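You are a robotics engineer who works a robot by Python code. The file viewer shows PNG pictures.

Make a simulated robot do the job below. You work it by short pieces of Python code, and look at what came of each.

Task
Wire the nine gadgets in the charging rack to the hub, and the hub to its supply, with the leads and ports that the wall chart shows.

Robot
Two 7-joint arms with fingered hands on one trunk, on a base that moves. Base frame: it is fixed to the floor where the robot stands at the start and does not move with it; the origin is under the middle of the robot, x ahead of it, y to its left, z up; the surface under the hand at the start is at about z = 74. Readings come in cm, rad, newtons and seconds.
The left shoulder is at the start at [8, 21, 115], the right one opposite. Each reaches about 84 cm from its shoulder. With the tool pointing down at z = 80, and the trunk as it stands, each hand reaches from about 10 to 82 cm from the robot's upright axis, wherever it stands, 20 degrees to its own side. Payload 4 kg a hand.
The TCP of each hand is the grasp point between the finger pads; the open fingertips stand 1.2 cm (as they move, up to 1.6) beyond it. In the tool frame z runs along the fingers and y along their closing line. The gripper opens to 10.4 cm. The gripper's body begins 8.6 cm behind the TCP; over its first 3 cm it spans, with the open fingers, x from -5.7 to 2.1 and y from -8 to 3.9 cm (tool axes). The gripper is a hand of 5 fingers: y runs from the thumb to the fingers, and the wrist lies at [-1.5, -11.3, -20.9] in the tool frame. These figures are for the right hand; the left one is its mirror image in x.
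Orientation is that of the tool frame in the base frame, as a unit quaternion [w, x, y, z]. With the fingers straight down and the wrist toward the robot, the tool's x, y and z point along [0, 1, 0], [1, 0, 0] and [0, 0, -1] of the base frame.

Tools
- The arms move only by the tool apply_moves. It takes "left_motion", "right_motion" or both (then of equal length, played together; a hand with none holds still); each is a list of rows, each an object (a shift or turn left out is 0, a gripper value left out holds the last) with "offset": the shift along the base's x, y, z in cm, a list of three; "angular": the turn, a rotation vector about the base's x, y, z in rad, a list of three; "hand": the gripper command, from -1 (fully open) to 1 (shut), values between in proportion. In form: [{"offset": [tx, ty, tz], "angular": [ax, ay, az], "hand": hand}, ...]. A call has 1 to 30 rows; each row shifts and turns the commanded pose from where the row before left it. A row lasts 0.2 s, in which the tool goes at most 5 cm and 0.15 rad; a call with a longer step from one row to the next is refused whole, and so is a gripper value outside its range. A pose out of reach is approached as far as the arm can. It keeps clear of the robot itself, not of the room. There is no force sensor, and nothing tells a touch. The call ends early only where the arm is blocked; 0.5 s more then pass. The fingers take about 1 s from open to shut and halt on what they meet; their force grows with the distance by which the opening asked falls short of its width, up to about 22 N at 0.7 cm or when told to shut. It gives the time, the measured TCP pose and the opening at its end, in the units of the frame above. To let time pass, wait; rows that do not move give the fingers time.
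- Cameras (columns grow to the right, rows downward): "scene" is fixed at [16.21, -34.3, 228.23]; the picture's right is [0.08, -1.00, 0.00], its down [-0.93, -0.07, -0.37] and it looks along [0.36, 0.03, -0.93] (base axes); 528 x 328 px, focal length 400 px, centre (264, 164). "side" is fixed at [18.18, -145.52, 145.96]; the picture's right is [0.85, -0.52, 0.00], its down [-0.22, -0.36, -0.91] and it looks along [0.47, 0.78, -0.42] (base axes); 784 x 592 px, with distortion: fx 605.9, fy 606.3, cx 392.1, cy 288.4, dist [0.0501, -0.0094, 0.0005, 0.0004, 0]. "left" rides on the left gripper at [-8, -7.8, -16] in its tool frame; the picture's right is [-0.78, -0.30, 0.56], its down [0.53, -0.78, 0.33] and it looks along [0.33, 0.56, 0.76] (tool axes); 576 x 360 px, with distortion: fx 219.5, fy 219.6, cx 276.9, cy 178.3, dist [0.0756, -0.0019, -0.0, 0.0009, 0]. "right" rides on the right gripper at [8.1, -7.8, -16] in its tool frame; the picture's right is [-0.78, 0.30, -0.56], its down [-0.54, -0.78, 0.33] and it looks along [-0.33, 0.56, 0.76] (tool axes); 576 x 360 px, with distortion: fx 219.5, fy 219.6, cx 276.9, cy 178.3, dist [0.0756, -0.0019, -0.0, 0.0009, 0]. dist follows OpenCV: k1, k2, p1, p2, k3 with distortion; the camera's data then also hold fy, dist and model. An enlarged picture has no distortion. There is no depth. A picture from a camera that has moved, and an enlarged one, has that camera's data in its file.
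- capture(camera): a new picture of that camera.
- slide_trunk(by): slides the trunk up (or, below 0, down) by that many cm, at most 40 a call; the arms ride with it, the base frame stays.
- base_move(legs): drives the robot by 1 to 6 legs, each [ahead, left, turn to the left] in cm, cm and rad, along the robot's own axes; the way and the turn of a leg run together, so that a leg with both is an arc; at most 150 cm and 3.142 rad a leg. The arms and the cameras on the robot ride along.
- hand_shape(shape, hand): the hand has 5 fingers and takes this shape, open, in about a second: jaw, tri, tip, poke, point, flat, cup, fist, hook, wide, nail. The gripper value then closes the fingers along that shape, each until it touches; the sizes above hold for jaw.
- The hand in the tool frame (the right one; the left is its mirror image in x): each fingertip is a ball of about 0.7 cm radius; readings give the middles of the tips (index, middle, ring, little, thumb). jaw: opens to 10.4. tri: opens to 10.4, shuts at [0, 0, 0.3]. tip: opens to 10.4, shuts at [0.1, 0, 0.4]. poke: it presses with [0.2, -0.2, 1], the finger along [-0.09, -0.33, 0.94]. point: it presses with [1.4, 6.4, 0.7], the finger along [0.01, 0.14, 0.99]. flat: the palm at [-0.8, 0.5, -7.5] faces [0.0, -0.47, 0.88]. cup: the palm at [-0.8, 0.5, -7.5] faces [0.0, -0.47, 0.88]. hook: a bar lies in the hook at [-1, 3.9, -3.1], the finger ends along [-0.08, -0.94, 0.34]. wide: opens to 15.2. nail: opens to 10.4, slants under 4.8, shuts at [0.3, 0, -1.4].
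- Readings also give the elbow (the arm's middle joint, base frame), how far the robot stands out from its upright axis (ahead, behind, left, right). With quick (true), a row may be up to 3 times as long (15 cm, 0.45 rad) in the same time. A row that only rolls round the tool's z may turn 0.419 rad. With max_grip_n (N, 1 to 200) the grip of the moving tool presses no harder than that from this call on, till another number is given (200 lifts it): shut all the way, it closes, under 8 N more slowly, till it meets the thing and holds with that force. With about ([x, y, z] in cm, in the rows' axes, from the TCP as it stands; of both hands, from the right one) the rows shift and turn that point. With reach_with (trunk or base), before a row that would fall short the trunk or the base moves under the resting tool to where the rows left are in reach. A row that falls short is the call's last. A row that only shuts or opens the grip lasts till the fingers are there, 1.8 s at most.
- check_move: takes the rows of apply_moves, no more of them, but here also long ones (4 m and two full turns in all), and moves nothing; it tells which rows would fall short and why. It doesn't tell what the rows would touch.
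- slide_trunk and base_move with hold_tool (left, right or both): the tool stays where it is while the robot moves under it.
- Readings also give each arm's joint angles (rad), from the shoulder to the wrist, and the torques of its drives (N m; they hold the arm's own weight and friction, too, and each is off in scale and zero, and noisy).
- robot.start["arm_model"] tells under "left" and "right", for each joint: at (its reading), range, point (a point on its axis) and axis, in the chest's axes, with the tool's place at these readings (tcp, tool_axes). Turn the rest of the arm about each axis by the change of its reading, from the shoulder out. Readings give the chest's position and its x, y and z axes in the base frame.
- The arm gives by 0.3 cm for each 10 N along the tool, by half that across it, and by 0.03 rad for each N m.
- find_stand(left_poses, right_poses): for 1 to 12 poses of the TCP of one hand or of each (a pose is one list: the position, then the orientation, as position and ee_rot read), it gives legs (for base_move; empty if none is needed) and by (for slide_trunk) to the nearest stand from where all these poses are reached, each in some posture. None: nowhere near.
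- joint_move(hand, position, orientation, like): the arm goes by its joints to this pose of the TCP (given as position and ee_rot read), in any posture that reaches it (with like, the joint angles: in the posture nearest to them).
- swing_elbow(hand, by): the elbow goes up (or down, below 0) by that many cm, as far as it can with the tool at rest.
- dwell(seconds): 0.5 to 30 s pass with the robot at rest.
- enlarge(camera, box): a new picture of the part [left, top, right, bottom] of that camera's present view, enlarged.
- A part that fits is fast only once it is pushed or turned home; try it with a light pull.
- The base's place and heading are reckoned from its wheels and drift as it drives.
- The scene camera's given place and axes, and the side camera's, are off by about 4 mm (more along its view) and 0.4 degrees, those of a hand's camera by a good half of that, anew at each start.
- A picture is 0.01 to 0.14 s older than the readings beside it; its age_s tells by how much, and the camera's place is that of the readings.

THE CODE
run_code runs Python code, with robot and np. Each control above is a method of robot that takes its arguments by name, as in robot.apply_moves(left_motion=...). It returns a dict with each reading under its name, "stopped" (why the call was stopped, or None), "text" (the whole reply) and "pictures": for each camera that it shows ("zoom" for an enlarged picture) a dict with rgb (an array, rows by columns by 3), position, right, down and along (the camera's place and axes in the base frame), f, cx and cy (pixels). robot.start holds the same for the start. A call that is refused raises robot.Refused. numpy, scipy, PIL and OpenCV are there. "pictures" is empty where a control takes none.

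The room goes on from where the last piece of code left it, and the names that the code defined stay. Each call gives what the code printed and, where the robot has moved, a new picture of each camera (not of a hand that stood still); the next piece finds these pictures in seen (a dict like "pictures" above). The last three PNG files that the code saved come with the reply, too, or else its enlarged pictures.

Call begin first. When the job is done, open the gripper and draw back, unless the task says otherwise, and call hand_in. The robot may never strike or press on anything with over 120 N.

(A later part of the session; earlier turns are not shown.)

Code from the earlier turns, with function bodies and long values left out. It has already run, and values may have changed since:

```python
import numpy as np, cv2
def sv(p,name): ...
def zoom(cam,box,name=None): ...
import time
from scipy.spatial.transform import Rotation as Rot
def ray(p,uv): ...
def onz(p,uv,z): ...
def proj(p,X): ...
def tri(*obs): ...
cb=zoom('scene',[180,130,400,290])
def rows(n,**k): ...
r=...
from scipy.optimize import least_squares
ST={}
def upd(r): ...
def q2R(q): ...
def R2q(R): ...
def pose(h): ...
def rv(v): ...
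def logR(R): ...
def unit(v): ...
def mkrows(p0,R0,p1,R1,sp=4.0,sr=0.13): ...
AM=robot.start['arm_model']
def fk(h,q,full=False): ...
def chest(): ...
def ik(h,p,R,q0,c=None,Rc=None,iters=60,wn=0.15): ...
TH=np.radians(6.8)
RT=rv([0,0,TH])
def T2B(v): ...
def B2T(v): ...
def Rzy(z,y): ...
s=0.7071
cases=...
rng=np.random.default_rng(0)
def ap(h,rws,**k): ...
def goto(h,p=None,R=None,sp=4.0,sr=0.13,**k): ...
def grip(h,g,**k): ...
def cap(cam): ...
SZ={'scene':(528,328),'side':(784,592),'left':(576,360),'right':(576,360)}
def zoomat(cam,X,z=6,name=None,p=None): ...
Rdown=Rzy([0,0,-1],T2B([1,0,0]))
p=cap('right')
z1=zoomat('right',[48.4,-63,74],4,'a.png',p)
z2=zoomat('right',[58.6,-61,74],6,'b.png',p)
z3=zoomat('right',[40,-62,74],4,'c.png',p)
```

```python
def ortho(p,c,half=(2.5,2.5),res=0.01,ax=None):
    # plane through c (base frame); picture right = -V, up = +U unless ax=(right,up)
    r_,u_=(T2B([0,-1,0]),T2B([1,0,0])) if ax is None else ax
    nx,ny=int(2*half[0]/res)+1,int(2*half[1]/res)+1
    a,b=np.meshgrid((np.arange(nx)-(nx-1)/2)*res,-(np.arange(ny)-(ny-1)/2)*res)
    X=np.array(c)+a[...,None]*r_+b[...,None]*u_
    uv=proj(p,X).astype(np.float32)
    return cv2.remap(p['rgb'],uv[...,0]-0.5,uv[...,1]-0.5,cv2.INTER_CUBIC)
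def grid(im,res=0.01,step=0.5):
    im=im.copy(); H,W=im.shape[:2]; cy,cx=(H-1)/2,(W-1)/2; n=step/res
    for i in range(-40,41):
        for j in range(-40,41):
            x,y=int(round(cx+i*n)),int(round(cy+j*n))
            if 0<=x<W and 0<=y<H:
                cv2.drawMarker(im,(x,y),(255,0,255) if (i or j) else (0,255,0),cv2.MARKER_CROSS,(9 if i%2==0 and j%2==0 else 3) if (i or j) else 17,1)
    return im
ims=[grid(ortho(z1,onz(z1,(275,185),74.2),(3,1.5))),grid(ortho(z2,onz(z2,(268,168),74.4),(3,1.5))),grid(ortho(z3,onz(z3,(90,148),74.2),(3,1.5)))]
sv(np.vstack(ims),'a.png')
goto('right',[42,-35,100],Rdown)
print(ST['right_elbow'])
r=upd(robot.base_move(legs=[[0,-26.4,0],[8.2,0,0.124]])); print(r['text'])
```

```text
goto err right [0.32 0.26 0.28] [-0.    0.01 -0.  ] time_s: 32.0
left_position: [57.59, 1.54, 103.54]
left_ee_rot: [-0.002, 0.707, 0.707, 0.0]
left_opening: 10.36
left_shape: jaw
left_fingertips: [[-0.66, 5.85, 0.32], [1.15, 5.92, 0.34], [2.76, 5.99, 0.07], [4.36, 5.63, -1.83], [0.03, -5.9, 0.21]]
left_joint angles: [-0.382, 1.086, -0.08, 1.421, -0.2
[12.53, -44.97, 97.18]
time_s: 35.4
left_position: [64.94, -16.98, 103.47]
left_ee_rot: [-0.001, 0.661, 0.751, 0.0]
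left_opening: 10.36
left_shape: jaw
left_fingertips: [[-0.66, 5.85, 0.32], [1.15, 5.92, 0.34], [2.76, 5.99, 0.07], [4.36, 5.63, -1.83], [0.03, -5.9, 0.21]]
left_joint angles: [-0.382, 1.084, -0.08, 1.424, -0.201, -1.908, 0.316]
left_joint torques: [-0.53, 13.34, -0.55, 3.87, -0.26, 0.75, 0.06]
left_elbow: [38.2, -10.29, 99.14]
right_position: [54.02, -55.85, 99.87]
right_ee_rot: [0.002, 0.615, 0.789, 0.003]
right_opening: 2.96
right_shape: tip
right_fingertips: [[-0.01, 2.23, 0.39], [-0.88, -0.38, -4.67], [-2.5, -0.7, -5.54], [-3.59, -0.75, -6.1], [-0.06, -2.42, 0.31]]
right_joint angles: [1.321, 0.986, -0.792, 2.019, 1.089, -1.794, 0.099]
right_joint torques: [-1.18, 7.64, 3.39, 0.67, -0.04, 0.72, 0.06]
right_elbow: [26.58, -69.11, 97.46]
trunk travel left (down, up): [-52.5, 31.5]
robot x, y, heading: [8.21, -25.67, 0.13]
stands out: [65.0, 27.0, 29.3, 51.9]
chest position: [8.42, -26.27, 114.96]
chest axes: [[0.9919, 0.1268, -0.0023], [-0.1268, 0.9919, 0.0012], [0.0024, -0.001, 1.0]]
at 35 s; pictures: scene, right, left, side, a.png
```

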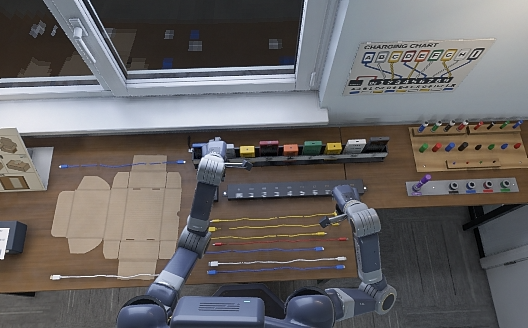

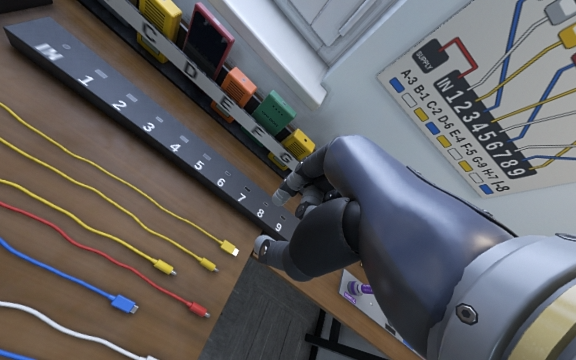

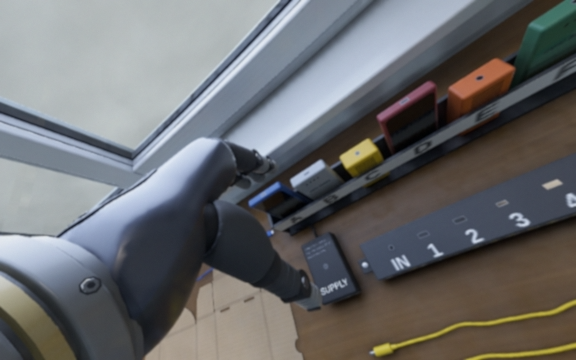

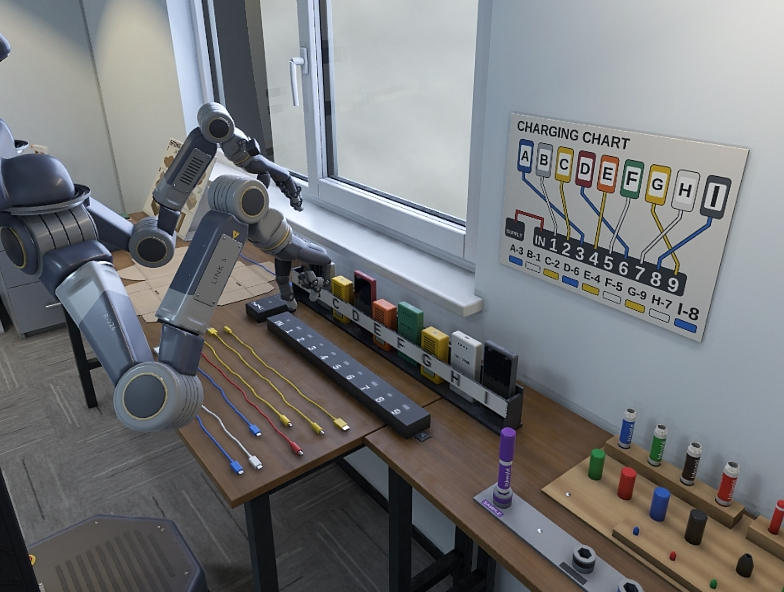

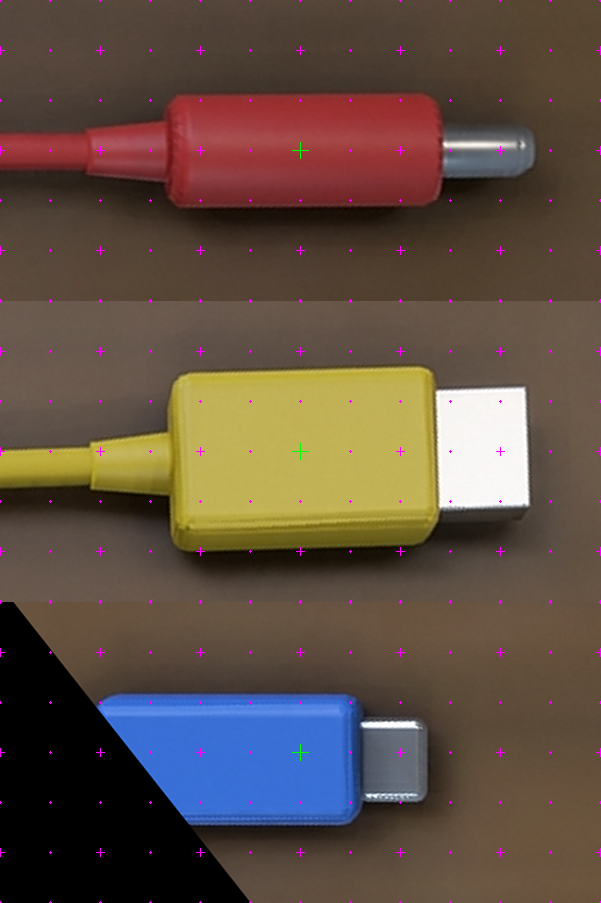

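```python
P0={'SUP':[64.22,-8.56,76.7],'IN':[64.23,-20.56,76.7]}
for i in range(9): P0[str(i+1)]=np.array([64.82,-25.54,76.76])+(np.array([69.56,-65.48,76.96])-[64.82,-25.54,76.76])*i/8
for i,(n,z) in enumerate(zip('ABCDEFGHI',[89.2,87.65,85.2,89.25,85.25,87.7,85.3,87.7,89.35])):
    P0[n]=np.array([76.7,-5.95,0])+(np.array([84.8,-73.65,0])-[76.7,-5.95,0])*i/8+[0,0,z]
P0={k:np.array(v,float) for k,v in P0.items()}
OBS=[]; VID=[0]
def handmask(cam,u,v):
    if cam=='right': return u>250 and v>125
    if cam=='left': return u<325 and v>125
    return False
def survey(cam,names=None,maxd=48):
    p=cap(cam); W,H=SZ[cam]; VID[0]+=1; got=[]
    for n in (names or P0):
        X=P0[n]; u,v=proj(p,X); d=X-p['position']
        if cam in('left','right'):
            if d@p['along']<3 or np.linalg.norm(d)>maxd or -unit(d)[2]<0.55 or handmask(cam,u,v): continue
        if not(15<u<W-15 and 15<v<H-15): continue
        q=zoomat(cam,X,6,None,p); OBS.append({'n':n,'p':q,'view':VID[0],'cam':cam}); got.append(n)
    print(cam,VID[0],got)
upd(robot.hand_shape(shape='tip',hand='left')); grip('left',0.4)
def TR(R): return RT@R
Rd=Rzy([0,0,-1],[1,0,0])
survey('left')
for pos,w in [([66,-8,97],[0,0,0]),([62,-22,94],[0,0,-0.3]),([64,-2,95],[-0.35,0,0]),([60,-15,88],[0,-0.3,0.3])]:
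    goto('left',T2B(pos),TR(rv(w)@Rd)); survey('left')
goto('left',T2B([50,10,100]),Rdown)
for pos,w in [([62,-62,96],[0,0,0]),([68,-78,97],[0,0,-0.2]),([66,-80,97],[-0.3,0,0]),([66,-52,97],[0.3,0,0.2]),([60,-45,88],[0,-0.3,0]),([68,-36,97],[0,0,0.3]),([64,-22,96],[0,0,0.5])]:
    goto('right',T2B(pos),TR(rv(w)@Rd)); survey('right'); print(ST['right_elbow'])
goto('right',T2B([40,-50,100]),Rdown)
survey('scene'); survey('side')
sv(cap('right'),'a.png')
```

```text
left 1 ['IN', '1', '2', '3', '4', 'C', 'D', 'E']
left 2 ['SUP', 'IN', 'A', 'B', 'C']
left 3 ['IN', '1', '2', '3', '4', '5', 'C', 'D']
left 4 ['SUP', 'IN', '1', 'A', 'B', 'C']
left 5 ['SUP', 'IN']
right 6 ['3', '4', '5', '6', '7', '8', 'D', 'E', 'F']
[34.73, -66.29, 99.7]
goto err right [ 0.13  0.2  -0.41] [ 0. -0. -0.] time_s: 51.3
left_position: [48.69, 15.72, 99.87]
left_ee_rot: [0.001, 0.664, 0.748, -0.001]
left_opening: 3.12
left_shape: tip
left_fingertips: [[-0.06, 2.24, 0.43], [0.86, -0.26, -4.68], [2.51, -0.72, -5.49], [3.63, -0.85, -6.22], [-0.06, -2.35, 0.35]]
left_joint angles: [0.853, 0.841, -0.325, 1.9
right 7 ['7', '8', '9', 'F', 'G', 'H']
[37.91, -67.35, 106.14]
right 8 ['8', '9', 'G', 'H']
[35.81, -68.65, 104.75]
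goto err right [-0.24  0.13  0.3 ] [ 0.01 -0.   -0.  ] time_s: 54.5
left_position: [48.7, 15.73, 99.86]
left_ee_rot: [0.001, 0.664, 0.748, -0.001]
left_opening: 3.12
left_shape: tip
left_fingertips: [[-0.06, 2.24, 0.43], [0.86, -0.26, -4.68], [2.51, -0.72, -5.49], [3.63, -0.85, -6.22], [-0.06, -2.35, 0.35]]
left_joint angles: [0.853, 0.84, -0.326, 1.904
right 9 ['IN', '1', '2', '3', '4', '5', '6', 'B', 'C', 'D']
[38.51, -62.56, 100.2]
right 10 ['IN', '1', '2', '3', '4']
[28.0, -57.73, 88.84]
right 11 ['SUP', 'IN', '1', '2', '3', '4', 'A', 'B', 'C']
[45.27, -53.55, 103.13]
goto err right [ 0.07  0.26 -0.48] [-0.    0.   -0.01] time_s: 59.0
left_position: [48.53, 15.78, 99.68]
left_ee_rot: [0.001, 0.664, 0.748, -0.001]
left_opening: 3.12
left_shape: tip
left_fingertips: [[-0.06, 2.24, 0.43], [0.86, -0.26, -4.68], [2.51, -0.72, -5.49], [3.63, -0.85, -6.22], [-0.06, -2.35, 0.35]]
left_joint angles: [0.855, 0.838, -0.325, 1.9
right 12 ['SUP', 'IN', '1']
[46.45, -46.42, 103.12]
scene 13 ['SUP', 'IN', '1', '2', '3', '4', '5', '6', '7', '8', '9', 'A', 'B', 'C', 'D', 'E', 'F', 'G', 'H', 'I']
side 14 ['SUP', 'IN', '1', '2', '3', '4', '5', '6', '7', '8', '9', 'A', 'B', 'C', 'D', 'E', 'F', 'G', 'H', 'I']
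at 62 s; pictures: scene, right, left, side, a.png
```

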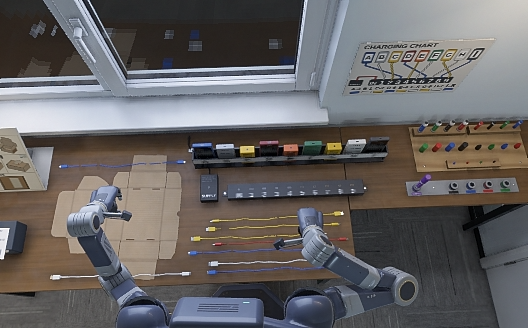

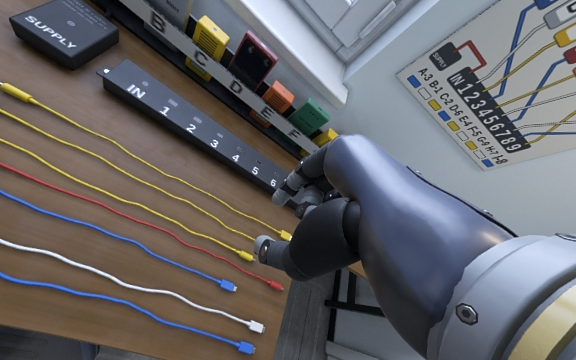

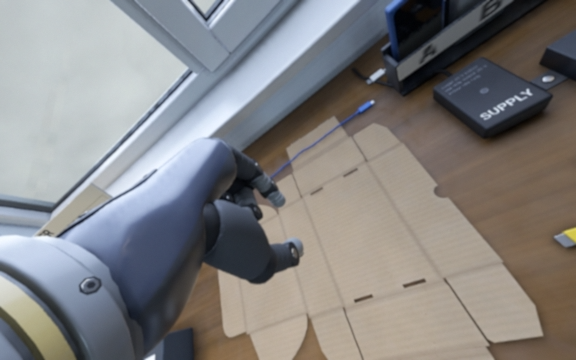

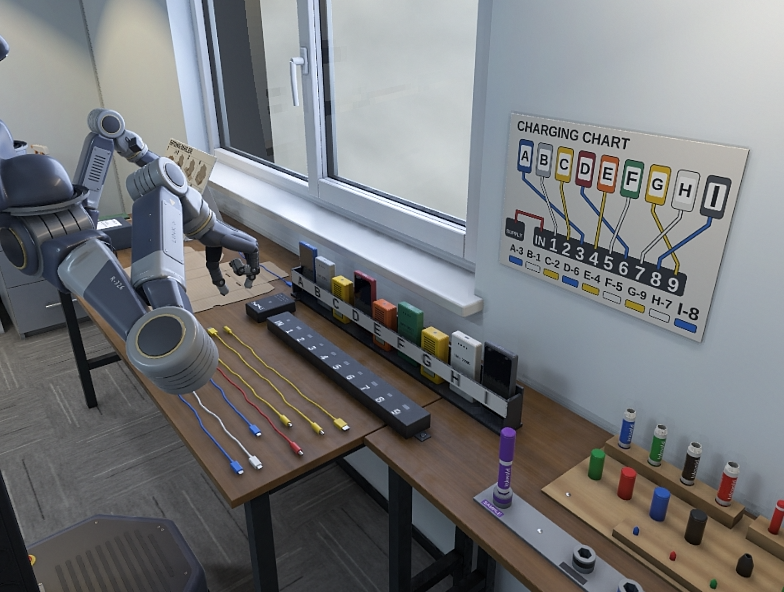

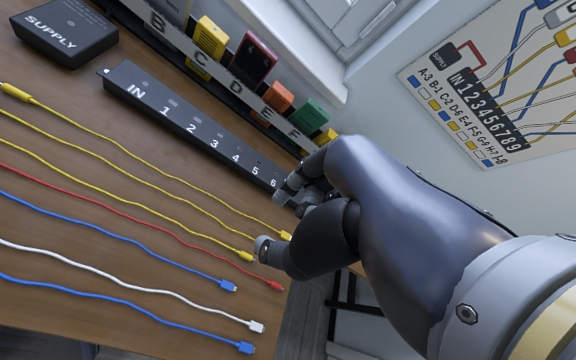

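```python
def mosaic(ims,cols,labels=None):
    h,w=ims[0].shape[:2]; rws=(len(ims)+cols-1)//cols; M=np.zeros((rws*(h+2),cols*(w+2),3),np.uint8)
    for i,im in enumerate(ims):
        im=im.copy()
        if labels: cv2.putText(im,labels[i],(2,11),cv2.FONT_HERSHEY_SIMPLEX,0.4,(0,255,0),1)
        M[(i//cols)*(h+2):(i//cols)*(h+2)+h,(i%cols)*(w+2):(i%cols)*(w+2)+w]=im
    return M
ims=[ortho(o['p'],P0[o['n']],(1.8,1.8),0.03) for o in OBS]; lab=[f"{i} {o['cam'][:2]} {o['n']}" for i,o in enumerate(OBS)]
print(len(ims))
sv(mosaic(ims[:60],10,lab[:60]),'a.png'); sv(mosaic(ims[60:],10,lab[60:]),'b.png')
```

```text
115
at 62 s; pictures: a.png, b.png
```

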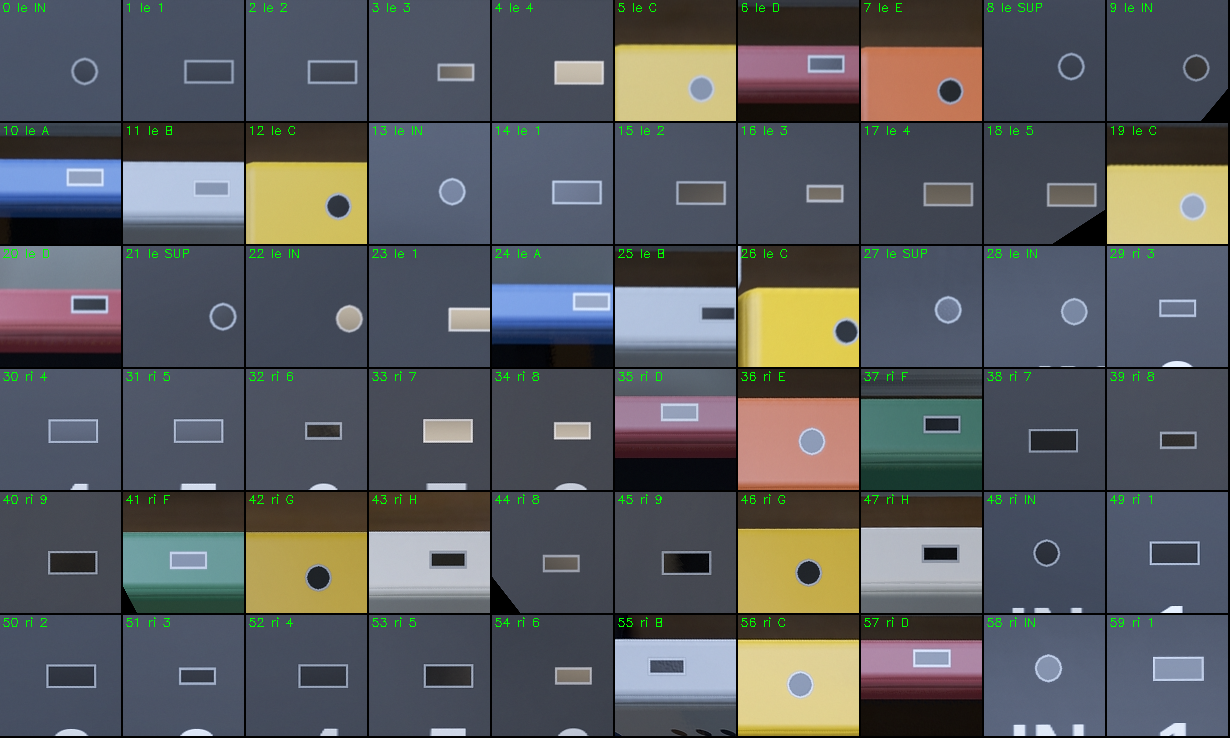

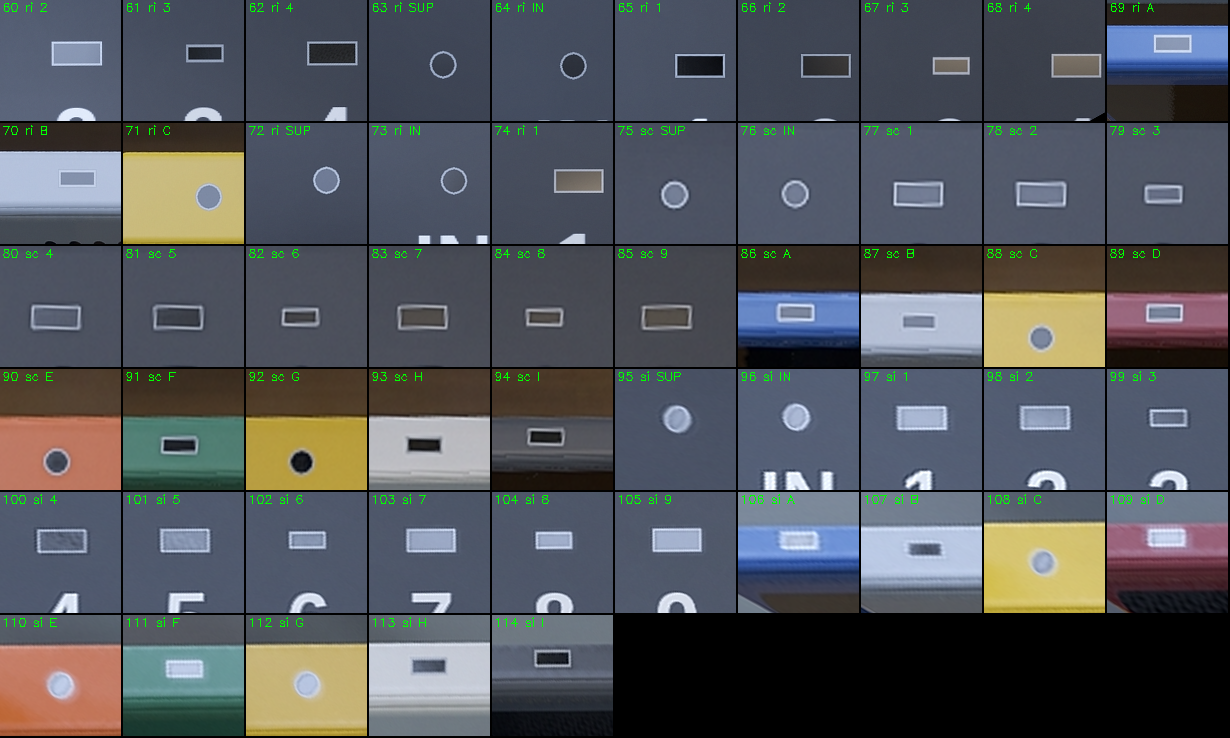

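```python
PT={'SUP':'B','IN':'B','1':'A','2':'A','3':'C','4':'A','5':'A','6':'C','7':'A','8':'C','9':'A','A':'C','B':'C','C':'B','D':'C','E':'B','F':'C','G':'B','H':'C','I':'C'}
from scipy import ndimage as ndi
def rimtemplate(t,res):
    hx,hy={'A':(0.71,0.325),'C':(0.515,0.22),'B':(0.36,0.36)}[t]
    nx,ny=int((hx+0.15)/res),int((hy+0.15)/res)
    a,b=np.meshgrid(np.arange(-nx,nx+1)*res,np.arange(-ny,ny+1)*res)
    if t=='B':
        r=np.hypot(a,b)+1e-9; w=np.exp(-((r-hx)/0.05)**2); return w*(a/r)**2,w*(b/r)**2
    wx=np.exp(-((np.abs(a)-hx)/0.05)**2)*(np.abs(b)<hy); wy=np.exp(-((np.abs(b)-hy)/0.05)**2)*(np.abs(a)<hx)
    return wx*1.5,wy
def findport(p,n,X0,half=1.9,res=0.015):
    im=ortho(p,X0,(half,half),res).astype(np.float32); bad=ndi.binary_dilation(im.sum(2)==0,iterations=6)
    im=cv2.GaussianBlur(im,(0,0),1.0)
    gx=np.sqrt((cv2.Sobel(im,-1,1,0)**2).sum(2)); gy=np.sqrt((cv2.Sobel(im,-1,0,1)**2).sum(2)); gx[bad]=0; gy[bad]=0
    gx=np.sqrt(gx);gy=np.sqrt(gy)
    tx,ty=rimtemplate(PT[n],res)
    sx=cv2.filter2D(gx,-1,(tx/tx.sum()).astype(np.float32),borderType=cv2.BORDER_CONSTANT); sy=cv2.filter2D(gy,-1,(ty/ty.sum()).astype(np.float32),borderType=cv2.BORDER_CONSTANT)
    S=sx*sy; j,i=np.unravel_index(S.argmax(),S.shape); j=int(np.clip(j,1,S.shape[0]-2)); i=int(np.clip(i,1,S.shape[1]-2))
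    di=0.5*(S[j,i-1]-S[j,i+1])/(S[j,i-1]-2*S[j,i]+S[j,i+1]); dj=0.5*(S[j-1,i]-S[j+1,i])/(S[j-1,i]-2*S[j,i]+S[j+1,i])
    c=(S.shape[0]-1)/2
    X=np.array(X0)+(i+di-c)*res*T2B([0,-1,0])-(j+dj-c)*res*T2B([1,0,0])
    return X,proj(p,X),float(S.max())
for o in OBS: o['X'],o['uv'],o['sc']=findport(o['p'],o['n'],P0[o['n']])
ims=[grid(ortho(o['p'],o['X'],(1.,0.7),0.02),0.02,5) for o in OBS]
sv(mosaic(ims,12,[str(i) for i in range(len(ims))]),'a.png')
def camR(p): return np.c_[p['right'],p['down'],p['along']]
def applycal(p,c):
    q=dict(p); R=camR(p); R2=R@rv(c[3:6]); q['position']=np.array(p['position'])+R@c[:3]
    q['right'],q['down'],q['along']=R2.T; return q
names=list(P0); cams=['right','left','scene','side']
views=sorted({o['view'] for o in OBS if o['cam'] in('left','right')})
def unpack(x):
    P={n:x[3*i:3*i+3] for i,n in enumerate(names)}; k=3*len(names)
    C={c:x[k+6*i:k+6*i+6] for i,c in enumerate(cams)}; k+=24
    Vw={v:x[k+6*i:k+6*i+6] for i,v in enumerate(views)}
    return P,C,Vw
BAD={23,25}
def resid(x,raw=False):
    P,C,Vw=unpack(x); out=[]
    for i,o in enumerate(OBS):
        if i in BAD: continue
        c=C[o['cam']]+(Vw[o['view']] if o['view'] in Vw else 0)
        q=applycal(o['p'],c); d=np.linalg.norm(P[o['n']]-q['position'])
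        out.append((proj(q,P[o['n']])-o['uv'])*d/q['f']/0.015)
    if raw: return np.array(out)*0.015
    for c in cams: out.append(C[c]/(np.array([.25]*3+[.005]*3) if c in('left','right') else np.array([1.5]*3+[.02]*3)))
    for v in views: out.append(Vw[v]/np.array([.12]*3+[.003]*3))
    return np.concatenate(out)
x0=np.r_[np.concatenate([P0[n] for n in names]),np.zeros(24+6*len(views))]
sol=least_squares(resid,x0,loss='soft_l1')
P,C,Vw=unpack(sol.x)
print('rms',np.sqrt((resid(sol.x,True)**2).mean()),np.abs(resid(sol.x,True)).max())
for n in names: print(n,P[n],B2T(P[n]))
for c in cams: print(c,C[c][:3],np.degrees(C[c][3:]))
for v in views: print(v,Vw[v][:3],np.degrees(Vw[v][3:]))
```

```text
rms 0.008514030974972069 0.05683528987172041
SUP [64.1  -9.35 77.37] [ 62.54 -16.87  77.37]
IN [ 64.07 -21.21  77.39] [ 61.11 -28.65  77.39]
1 [ 64.65 -26.17  77.38] [ 61.09 -33.64  77.38]
2 [ 65.22 -31.13  77.38] [ 61.07 -38.63  77.38]
3 [ 65.79 -36.08  77.37] [ 61.05 -43.62  77.37]
4 [ 66.37 -41.04  77.36] [ 61.04 -48.61  77.36]
5 [ 66.95 -46.    77.34] [ 61.03 -53.61  77.34]
6 [ 67.53 -50.96  77.35] [ 61.02 -58.6   77.35]
7 [ 68.09 -55.92  77.34] [ 60.99 -63.59  77.34]
8 [ 68.67 -60.88  77.33] [ 60.98 -68.58  77.33]
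9 [ 69.25 -65.85  77.33] [ 60.97 -73.58  77.33]
A [76.65 -6.71 89.8 ] [ 75.32 -15.74  89.8 ]
B [ 77.39 -15.16  88.17] [ 75.05 -24.21  88.17]
C [ 77.86 -23.64  85.77] [ 74.51 -32.69  85.77]
D [ 79.61 -31.97  89.74] [ 75.26 -41.17  89.74]
E [ 79.82 -40.48  85.72] [ 74.47 -49.65  85.72]
F [ 81.28 -48.87  88.13] [ 74.93 -58.15  88.13]
G [ 81.8  -57.34  85.69] [ 74.44 -66.62  85.69]
H [ 83.26 -65.73  88.1 ] [ 74.89 -75.12  88.1 ]
I [ 84.46 -74.15  89.72] [ 75.08 -83.63  89.72]
right [-0.16 -0.03  0.21] [-0.39  0.07  0.05]
left [-0.11 -0.07  0.01] [ 0.05 -0.12  0.02]
scene [0.22 1.21 0.1 ] [0.53 0.17 0.22]
side [-0.8   0.26 -0.47] [0.13 0.26 0.26]
1 [-0.07  0.01 -0.01] [0.02 0.04 0.06]
2 [ 0.07  0.03 -0.08] [-0.01  0.05  0.01]
3 [ 0.01 -0.   -0.  ] [0.03 0.02 0.01]
4 [ 0.02 -0.01  0.07] [-0.01 -0.06  0.01]
5 [-0.07 -0.04  0.02] [-0.02 -0.09 -0.08]
6 [ 0.05  0.01 -0.09] [ 0.02 -0.11  0.01]
7 [ 0.03 -0.04  0.01] [-0.04  0.02 -0.01]
8 [-0.03 -0.02  0.04] [ 0.03  0.04 -0.04]
9 [-0.06  0.01  0.01] [-0.09 -0.03  0.02]
10 [0.01 0.06 0.09] [-0.11  0.08  0.07]
11 [-0.08 -0.02  0.05] [0.12 0.01 0.  ]
12 [ 0.04  0.   -0.08] [-0.02  0.   -0.03]
at 62 s; pictures: a.png
```

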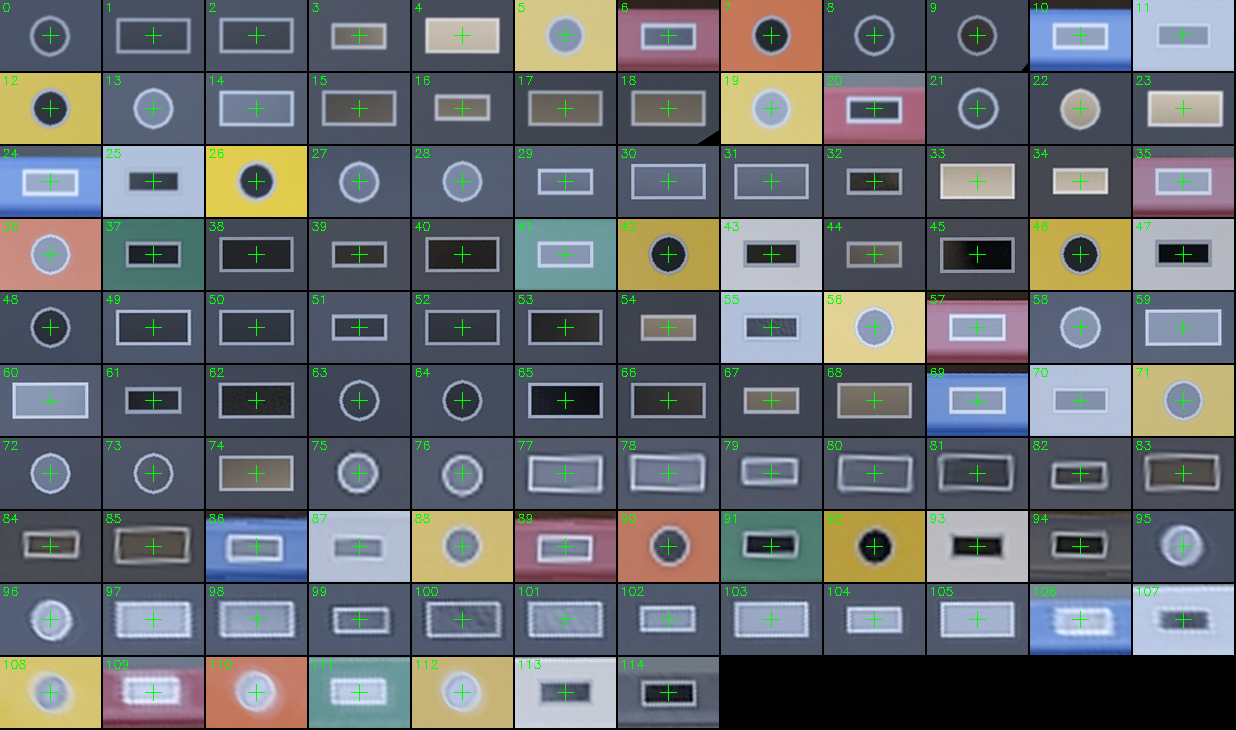

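```python
TH=np.radians(6.63); RT=rv([0,0,TH])
PORT={n:P[n].copy() for n in names}; CAL={c:C[c].copy() for c in cams}
def capc(cam):
    p=applycal(cap(cam),CAL[cam]); p['cam']=cam; return p
def zc(cam,X,z=6,p=None):
    if p is None: p=capc(cam)
    q=applycal(zoomat(cam,X,z,None,p),CAL[cam]); return q
DIM={'A':dict(w=1.6,t=0.8,l=2.6,sw=1.2,st=0.45,sl=0.9,r=0.13),'C':dict(w=1.2,t=0.7,l=2.5,sw=0.84,st=0.26,sl=0.65,r=0.15),'B':dict(w=1.1,t=1.1,l=2.7,sw=0.52,st=0.52,sl=0.92,r=0.15)}
_s=np.array([[np.cos(a)*np.cos(b),np.sin(a)*np.cos(b),np.sin(b)] for a in np.arange(8)*np.pi/4 for b in(-np.pi/4,0,np.pi/4)]+[[0,0,1],[0,0,-1]])
def model(t,D=None):
    D=D or DIM[t]; r=D['r']
    if t=='B':
        an=np.arange(24)*np.pi/12
        ring=lambda rr,z:np.c_[rr*np.cos(an),rr*np.sin(an),np.full(24,z)]
        R=D['w']/2; body=np.vstack([ring(R-r,0),ring(R-.3*r,-.3*r),ring(R,-r),ring(R,-D['l']+r),ring(R-.3*r,-D['l']+.3*r),ring(R-r,-D['l'])])
        R=D['sw']/2; sh=np.vstack([ring(R,0),ring(R,D['sl']-.12),ring(R-.1,D['sl'])])
    else:
        body=np.vstack([np.array([a*(D['w']/2-r),b*(D['t']/2-r),z])+r*_s for a in(-1,1) for b in(-1,1) for z in(-r,-D['l']+r)])
        r2=0.02 if t=='A' else 0.08
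        sh=np.vstack([np.array([a*(D['sw']/2-r2),b*(D['st']/2-r2),z])+r2*_s for a in(-1,1) for b in(-1,1) for z in(0,D['sl']-r2)])
    return body,sh
def likeness(rgb,col):
    f=rgb.astype(np.float32)+4; R,G,B=f[...,0],f[...,1],f[...,2]; s=R+G+B
    sg=lambda x:1/(1+np.exp(-np.clip(x,-20,20)))
    if col=='red': return sg(((R-np.maximum(G,B))/s-0.17)/0.03)*sg((0.09-(G-B)/s)/0.02)
    if col=='yellow': return sg(((np.minimum(R,G)-B)/s-0.14)/0.025)*sg((G/R-0.76)/0.03)
    if col=='blue': return sg(((B-R)/s-0.2)/0.03)
    if col=='white': return sg((np.minimum(R,np.minimum(G,B))-125)/15)*sg((0.09-(f.max(-1)-f.min(-1))/s)/0.015)
def contour(p,pts,X,R,step):
    W=X+pts@R.T; uv=proj(p,W); h=cv2.convexHull(uv.astype(np.float32),returnPoints=False)[:,0]
    a=uv[h]; b=np.roll(a,-1,0); L=np.linalg.norm(b-a,axis=1)+1e-9; cs=np.r_[0,np.cumsum(L)]
    s=np.arange(step/2,cs[-1],step); k=np.searchsorted(cs,s)-1; f=((s-cs[k])/L[k])[:,None]
    loc=pts[h][k]*(1-f)+np.roll(pts[h],-1,0)[k]*f; q=a[k]*(1-f)+b[k]*f
    t=(b-a)[k]/L[k][:,None]; n=np.c_[t[:,1],-t[:,0]]; n*=np.sign(((q-a.mean(0))*n).sum(1))[:,None]
    return loc,q,n,a
def samp(im,uv): return cv2.remap(im,(uv[...,0]-.5).astype(np.float32),(uv[...,1]-.5).astype(np.float32),cv2.INTER_LINEAR,borderMode=cv2.BORDER_REPLICATE)
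def matches(p,t,col,X,R,L,D=None,shell=True):
    key='M'+col
    if key not in p: p[key]=likeness(cv2.GaussianBlur(p['rgb'],(0,0),0.7),col); p['F']=cv2.GaussianBlur(p['rgb'].astype(np.float32),(0,0),0.8)
    sc=p['f']/((X-p['position'])@p['along']); body,sh=model(t,D); out=[]
    Lp=max(L*sc,2.5); offs=np.arange(-Lp,Lp+.01,0.5); H,W=p['rgb'].shape[:2]
    hb=None
    for part,pts in (('b',body),('s',sh)):
        if part=='s' and (not shell or L>0.13): continue
        loc,q,n,hull=contour(p,pts,X,R,max(0.08*sc,1.5))
        ok=(q[:,0]>3)&(q[:,0]<W-3)&(q[:,1]>3)&(q[:,1]<H-3)
        if part=='b': hb=hull.astype(np.float32)
        else: ok&=np.array([cv2.pointPolygonTest(hb,(float(a),float(b)),True)<-0.1*sc for a,b in q])
        if ok.sum()==0: continue
        loc,q,n=loc[ok],q[ok],n[ok]; uv=q[:,None]+n[:,None]*offs[None,:,None]
        g=np.linalg.norm(samp(p['F'],uv+n[:,None])-samp(p['F'],uv-n[:,None]),axis=-1)
        if part=='b':
            d=max(2.0,0.05*sc); S=np.clip(samp(p[key],uv-d*n[:,None])-samp(p[key],uv+d*n[:,None]),0,1)*np.sqrt(g/60); th=0.25
        else: S=np.sqrt(g/60); th=0.55
        S=S*np.exp(-0.5*(offs/Lp)**2*0.6); k=S.argmax(1); s=S.max(1); ok=(s>th)&(k>0)&(k<len(offs)-1)
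        out.append((loc[ok],(q+n*offs[k][:,None])[ok],n[ok],np.minimum(s[ok],1)*(1 if part=='b' else 1.0),sc))
    return out
def fitplug(ps,t,col,X,R,Ls=(0.6,0.4,0.3,0.2,0.12,0.08,0.06),prior=(1.0,0.5),shell=True,D=None):
    X=np.array(X,float);R=R.copy();X0=X.copy();R0=R.copy()
    for L in Ls:
        ms=[(p,m) for p in ps for m in matches(p,t,col,X,R,L,D,shell) if len(m[0])]
        def res(x):
            R2=rv(x[3:])@R; o=[((proj(p,X+x[:3]+m[0]@R2.T)-m[1])*m[2]).sum(1)/m[4]*m[3]/(L*0.25)*min(1,(m[4]/60)**.5) for p,m in ms]
            pr=np.r_[(X+x[:3]-X0)/prior[0],logR(R2@R0.T)/prior[1]]
            return np.concatenate(o+[pr,[x[3:]@R[:,2]*(30 if t=='B' else 0)]])
        s=least_squares(res,np.zeros(6),loss='cauchy',max_nfev=15); X=X+s.x[:3]; R=rv(s.x[3:])@R
    r=res(np.zeros(6))*0; n=[sum(len(m[0]) for q,m in ms if q is p) for p in ps]
    return X,R,dict(n=n,med=float(np.median(np.abs(s.fun[:-7]))*L*0.25) if sum(n) else 9)
def overlay(p,t,X,R,half=2.6,size=330,extra=(),ctr=None,D=None,draw=True):
    c3=X-R[:,2]*0.8 if ctr is None else ctr
    sc=p['f']/((c3-p['position'])@p['along']); c=proj(p,c3); k=size/(2*half*sc)
    up=proj(p,c3+[0,0,.1])-c; an=np.arctan2(up[0],-up[1]) if p.get('cam') in('left','right') and np.linalg.norm(up)>0.03*sc else 0
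    Rm=np.array([[np.cos(an),np.sin(an)],[-np.sin(an),np.cos(an)]])*k
    f=lambda uv:(np.array(uv)-c)@Rm.T+size/2
    im=cv2.warpAffine(p['rgb'],np.c_[Rm,size/2-.5-Rm@(c-.5)],(size,size),flags=cv2.INTER_CUBIC)
    if draw:
      for pts in model(t,D):
        _,q,_,_=contour(p,pts,X,R,0.12*sc)
        for a in f(q): cv2.circle(im,(int(a[0]*16-8),int(a[1]*16-8)),12,(0,255,0),-1,cv2.LINE_AA,4)
    for E in extra:
        a=f(proj(p,E)); cv2.drawMarker(im,(int(a[0]),int(a[1])),(255,0,255),cv2.MARKER_CROSS,7,1)
    return im
def flatR(a):
    a=unit([a[0],a[1],0]); y=np.array([0,0,1.]); return np.c_[np.cross(y,a),y,a]
goto('right',T2B([52,-75,86]),Rdown)
ps=[zc(c,T2B([51,-68,74.5])) for c in('right','side','scene')]
X=onz(applycal(z2,CAL['right']),(322,195),74.7); print(B2T(X))
X=X+[0,-0.7,0]
Xy,Ry,info=fitplug(ps,'A','yellow',X,flatR(T2B([0,-1,0]))); print(B2T(Xy),RT.T@Ry,info)
sv(np.hstack([overlay(p,'A',Xy,Ry) for p in ps]),'a.png')
```

```text
goto err right [0.13 0.17 0.46] [0.01 0.   0.01] time_s: 64.3
left_position: [48.59, 15.78, 99.88]
left_ee_rot: [0.001, 0.664, 0.748, -0.001]
left_opening: 3.12
left_shape: tip
left_fingertips: [[-0.06, 2.24, 0.43], [0.86, -0.26, -4.68], [2.51, -0.72, -5.49], [3.63, -0.85, -6.22], [-0.06, -2.35, 0.35]]
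left_joint angles: [0.853, 0.836, -0.328, 1.9
[ 50.83 -68.26  74.7 ]
[ 50.46 -68.26  74.61] [[ 1.   -0.06  0.02]
 [ 0.02 -0.01 -1.  ]
 [ 0.06  1.   -0.01]] {'n': [142, 71, 100], 'med': 0.011679762874343982}
at 64 s; pictures: scene, right, side, a.png
```

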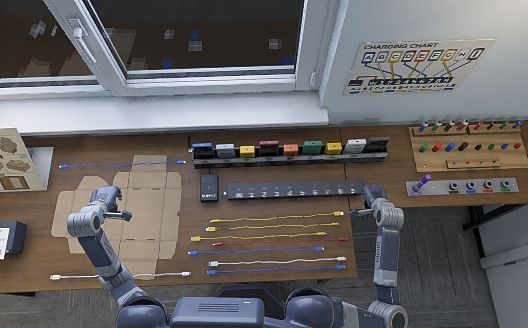

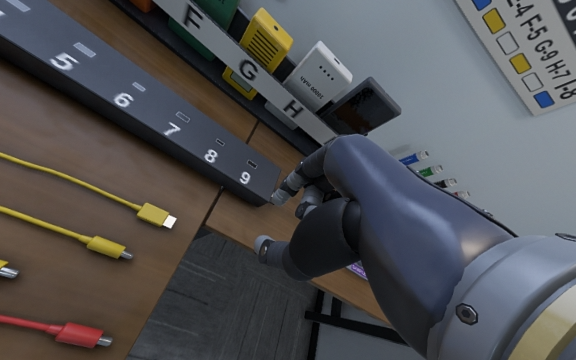

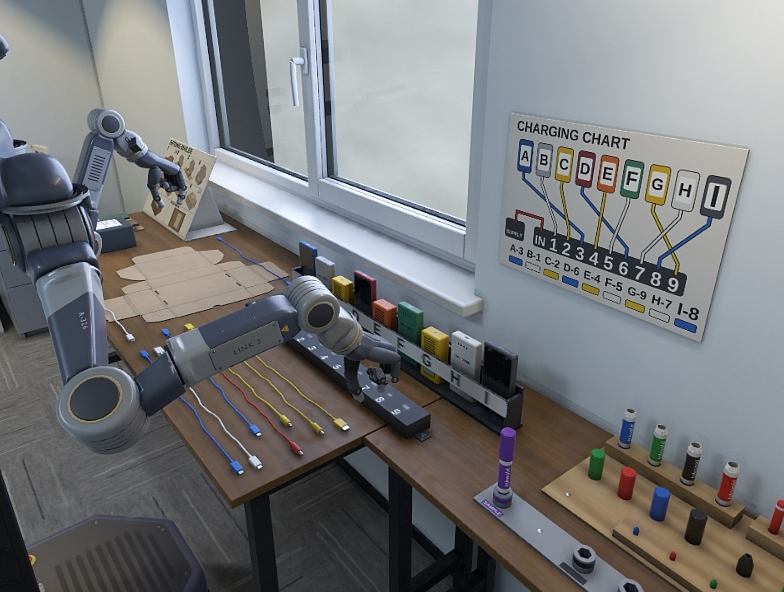

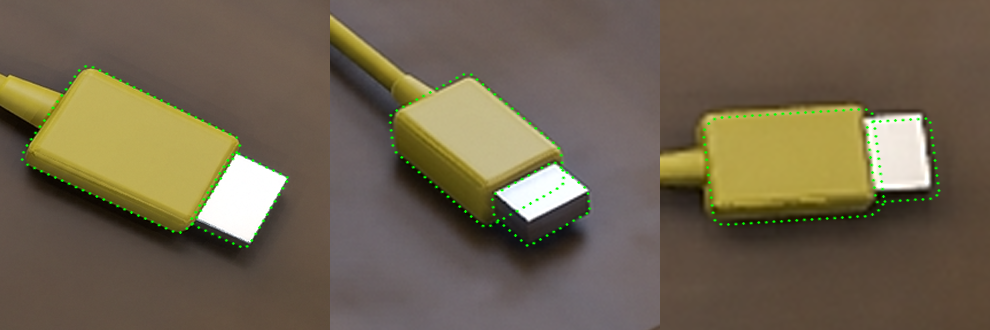

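```python
cbc=applycal(cb,CAL['scene'])
L0={'y1R':('A','yellow',(369,171),-1),'y2R':('B','yellow',(363,193),-1),'y3R':('B','yellow',(334,212),-1),'rR':('B','red',(379,224),-1),'b1R':('C','blue',(330,244),-1),'w1R':('C','white',(376,263),-1),'b2R':('C','blue',(374,281),-1),
'y1L':('B','yellow',(105,187),1),'y2L':('A','yellow',(96,203),1),'y3L':('A','yellow',(65,223),1),'rL':('B','red',(109,235),1),'b1L':('C','blue',(58,252),1),'w1L':('A','white',(101,274),1),'b2L':('C','blue',(98,292),1)}
ims=[];LY={}
for n,(t,col,uv,sg) in L0.items():
    X=onz(cbc,uv,74.2+DIM[t]['t']/2)
    ps=[zc(c,X) for c in('side','scene')]
    if sg>0: ps=ps[1:]
    X2,R2,info=fitplug(ps,t,col,X,flatR(T2B([0,sg,0]))); LY[n]=(X2,R2); print(n,B2T(X2),RT.T@R2[:,2],info)
    if sg<0: ims+=[overlay(p,t,X2,R2,size=240) for p in ps]
sv(mosaic(ims,4),'a.png')
ims=[]
for n in['y2R','rR','b1R']:
    t,col=L0[n][:2]; p=zc('right',LY[n][0]); X2,R2,info=fitplug([p],t,col,*LY[n],prior=(0.15,0.02)); ims.append(overlay(p,t,X2,R2,size=400,half=2.2))
sv(np.hstack(ims),'b.png')
```

```text
y1R [ 50.43 -68.08  75.07] [-0.04 -0.96  0.26] {'n': [50, 106], 'med': 0.003341391556611201}
y2R [ 46.32 -66.65  74.63] [-0.01 -1.    0.01] {'n': [82, 89], 'med': 0.0007975360815063125}
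y3R [ 42.85 -60.94  74.64] [-0.01 -1.    0.01] {'n': [77, 91], 'med': 0.0012972190980770368}
rR [ 40.34 -69.11  74.78] [-0.05 -0.99  0.09] {'n': [57, 91], 'med': 0.006418867185212052}
b1R [ 37.07 -59.55  74.57] [-0.02 -1.    0.05] {'n': [73, 90], 'med': 0.012910102381464167}
w1R [ 33.2  -67.6   74.52] [ 0.01 -1.   -0.04] {'n': [57, 90], 'med': 0.006303297578078012}
b2R [ 30.07 -66.73  74.74] [-0.02 -0.99  0.13] {'n': [64, 93], 'med': 0.01195364679837963}
y1L [ 49.5  -17.77  74.35] [-0.04  1.    0.03] {'n': [87], 'med': 0.002894493295090978}
y2L [ 46.45 -16.23  74.06] [-0.    0.99  0.11] {'n': [111], 'med': 0.0028045729757813827}
y3L [ 43.09 -10.4   73.38] [-0.03  0.97  0.24] {'n': [113], 'med': 0.004471590879510923}
rL [ 40.34 -18.76  74.88] [-0.04  0.99  0.14] {'n': [91], 'med': 0.008786163602052924}
b1L [37.48 -9.39 74.55] [ 0.03  0.99 -0.11] {'n': [89], 'med': 0.001436403482684764}
w1L [ 33.29 -17.31  74.15] [-0.03  0.98  0.18] {'n': [114], 'med': 0.007575477714605217}
b2L [ 30.07 -16.61  74.77] [ 0.02  0.99 -0.14] {'n': [91], 'med': 0.0019285043124065333}
at 64 s; pictures: a.png, b.png
```

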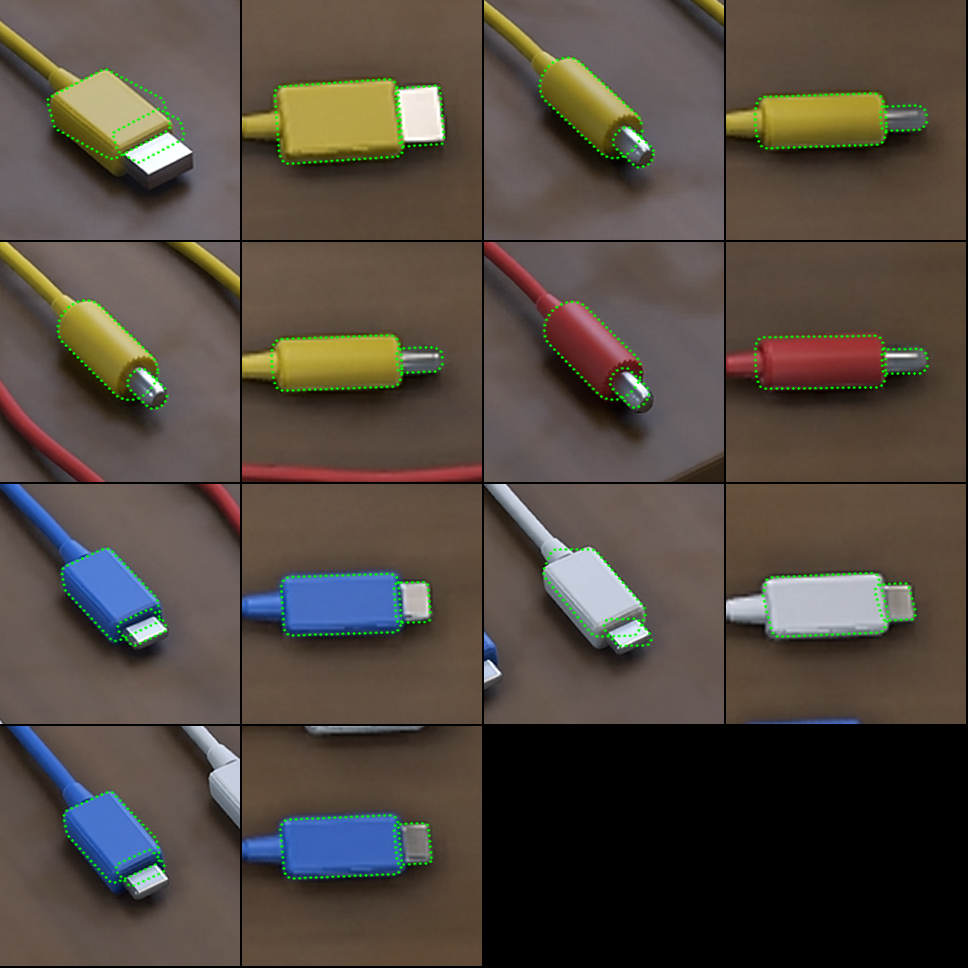

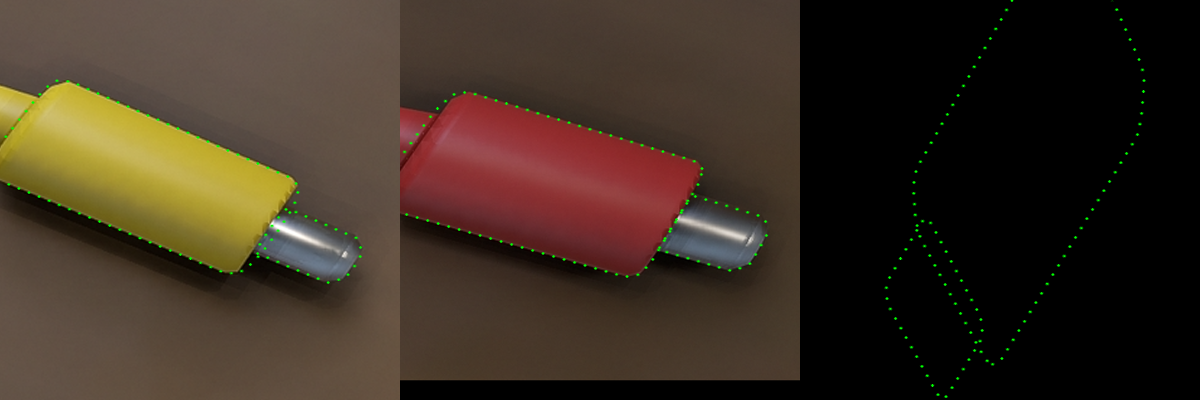

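```python
ZT=74.08
DIM['B']['l']=2.62; DIM['B']['sw']=0.54; DIM['C']['l']=2.45; DIM['C']['w']=1.22
_an=np.arange(12)*np.pi/6
def relief(t): l=DIM[t]['l']; return np.vstack([np.c_[.31*np.cos(_an),.31*np.sin(_an),np.full(12,-l)],np.c_[.25*np.cos(_an),.25*np.sin(_an),np.full(12,-l-.8)]])
def inhull(hull,q,m):
    a=hull; b=np.roll(a,-1,0); t=b-a; n=np.c_[t[:,1],-t[:,0]]; n/=np.linalg.norm(n,axis=1)[:,None]+1e-12
    n*=np.sign(((a+b)/2-a.mean(0))[:,0]*n[:,0]+((a+b)/2-a.mean(0))[:,1]*n[:,1])[:,None]
    return (q@n.T-(a*n).sum(1)).max(1)<m
def hull2(p,pts,X,R):
    uv=proj(p,X+pts@R.T); return uv[cv2.convexHull(uv.astype(np.float32),returnPoints=False)[:,0]]
MODELS={t:model(t) for t in 'ABC'}
def matches(p,t,col,X,R,L,D=None,shell=True):
    key='M'+col
    if key not in p: p[key]=likeness(cv2.GaussianBlur(p['rgb'],(0,0),0.7),col); p['F']=cv2.GaussianBlur(p['rgb'].astype(np.float32),(0,0),0.8)
    sc=p['f']/((X-p['position'])@p['along']); body,sh=MODELS[t] if D is None else model(t,D); out=[]
    Lp=max(L*sc,2.0); offs=np.linspace(-Lp,Lp,int(min(61,4*Lp+1))); H,W=p['rgb'].shape[:2]
    hb,hs,hr=hull2(p,body,X,R),hull2(p,sh,X,R),hull2(p,relief(t),X,R)
    for part,pts in (('b',body),('s',sh)):
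        if part=='s' and (not shell or L>0.13): continue
        loc,q,n,hull=contour(p,pts,X,R,max(0.08*sc,1.5))
        ok=(q[:,0]>3)&(q[:,0]<W-3)&(q[:,1]>3)&(q[:,1]<H-3)
        if part=='b':
            ok&=~inhull(hr,q,0.05*sc)
            if (p['position']-X)@R[:,2]>0: ok&=~inhull(hs,q,(0.05+L*.5)*sc)
        else: ok&=~inhull(hb,q,0.1*sc)
        if ok.sum()==0: continue
        loc,q,n=loc[ok],q[ok],n[ok]; uv=q[:,None]+n[:,None]*offs[None,:,None]
        e=max(1,L*sc/15)
        g=np.linalg.norm(samp(p['F'],uv+e*n[:,None])-samp(p['F'],uv-e*n[:,None]),axis=-1)
        if part=='b':
            d=max(2.0,0.05*sc); S=np.clip(samp(p[key],uv-d*n[:,None])-samp(p[key],uv+d*n[:,None]),0,1)*np.sqrt(g/60); th=0.2
        else: S=np.sqrt(g/60); th=0.5
        S=S*np.exp(-0.5*(offs/Lp)**2*0.6); k=S.argmax(1); s=S.max(1); ok=(s>th)&(k>0)&(k<len(offs)-1)
        out.append((loc[ok],(q+n*offs[k][:,None])[ok],n[ok],np.minimum(s[ok],1),sc,(offs[k]/sc)[ok]))
    return out
def score(ps,t,col,X,R):
    return [float(sum((m[3]*np.exp(-(m[5]/0.04)**2)).sum() for m in matches(p,t,col,X,R,0.07))) for p in ps]
def fit1(ps,t,col,X,R,X0,R0,Ls,prior,flat,shell):
    for L in Ls:
        ms=[(p,m) for p in ps for m in matches(p,t,col,X,R,L,None,shell) if len(m[0])]
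        for it in range(4):
            def res(x):
                R2=rv(x[3:])@R; o=[((proj(p,X+x[:3]+m[0]@R2.T)-m[1])*m[2]).sum(1)/m[4]/(L*0.3) for p,m in ms]
                pr=np.r_[(X+x[:3]-X0)/prior[0],logR(R2@R0.T)/prior[1],x[3:]@R[:,2]*(100 if t=='B' else 0)]
                if flat is not None: pr=np.r_[pr,(X[2]+x[2]-flat)/0.002,R2[2,0]/0.001,R2[2,2]/0.001]
                return np.concatenate(o+[pr])
            r0=res(np.zeros(6)); J=np.stack([(res(np.eye(6)[i]*1e-4)-r0)/1e-4 for i in range(6)],1)
            w=np.concatenate([m[3]*min(1,m[4]/60) for p,m in ms]+[np.zeros(0)]); k=len(w); w=np.r_[w/(1+r0[:k]**2)**(0.5 if L>0.15 else 1),np.ones(len(r0)-k)]
            x=-np.linalg.solve(J.T@(J*w[:,None])+1e-6*np.eye(6),J.T@(w*r0)); X=X+x[:3]; R=rv(x[3:])@R
    return X,R
def fitplug(ps,t,col,X,R,Ls=(0.6,0.4,0.25,0.15,0.1,0.07),prior=(1.0,0.5),flat=None,shell=True,n=6,sp=(0.2,0.1)):
    X0=np.array(X,float);R0=R.copy(); best=None; rg=np.random.default_rng(1)
    for k in range(n):
        Xs,Rs=(X0,R0) if k==0 else ((X0 if k%2 else best[1])+rg.normal(0,sp[0],3),rv(rg.normal(0,sp[1],3)*([0,0,1] if flat else 1))@(R0 if k%2 else best[2]))
        X1,R1=fit1(ps,t,col,Xs,Rs,X0,R0,Ls if k%2 or k==0 else Ls[-4:],prior,flat,shell); s=score(ps,t,col,X1,R1)
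        if best is None or sum(s)>sum(best[0]): best=(s,X1,R1)
    return best[1],best[2],np.round(best[0])
ims=[];t0=time.time()
for n,(t,col,uv,sg) in L0.items():
    X=onz(cbc,uv,ZT+DIM[t]['t']/2)
    ps=[zc(c,X) for c in(('side','scene') if sg<0 else ('scene',))]
    X2,R2,info=fitplug(ps,t,col,X,flatR(T2B([0,sg,0])),flat=ZT+DIM[t]['t']/2,n=3); LY[n]=(X2,R2); print(n,B2T(X2),RT.T@R2[:,2],info)
    if sg<0: ims+=[overlay(p,t,X2,R2,size=200,half=2.2) for p in ps]
sv(mosaic(ims,5),'a.png'); print(time.time()-t0)
```

```text
y1R [ 50.56 -68.16  74.48] [ 0.02 -1.    0.  ] [45. 80.]
y2R [ 46.32 -66.64  74.63] [-0. -1. -0.] [49. 59.]
y3R [ 42.85 -60.92  74.63] [-0. -1. -0.] [44. 60.]
rR [ 40.4  -69.1   74.63] [-0. -1. -0.] [33. 48.]
b1R [ 37.11 -59.55  74.43] [-0. -1. -0.] [52. 63.]
w1R [ 33.19 -67.56  74.43] [-0. -1. -0.] [33. 59.]
b2R [ 30.11 -66.76  74.43] [ 0. -1. -0.] [57. 73.]
y1L [ 49.43 -17.86  74.63] [-0.03  1.   -0.  ] [65.]
y2L [ 46.34 -16.31  74.48] [0.02 1.   0.  ] [79.]
y3L [ 42.85 -10.61  74.48] [0.01 1.   0.  ] [81.]
rL [ 40.4  -18.78  74.63] [-0.  1. -0.] [47.]
b1L [37.51 -9.37 74.43] [ 0.03  1.   -0.  ] [54.]
w1L [ 33.23 -17.37  74.48] [-0.01  1.    0.  ] [49.]
b2L [ 30.12 -16.57  74.43] [ 0.  1. -0.] [62.]
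73.14283156394958
at 64 s; pictures: a.png
```

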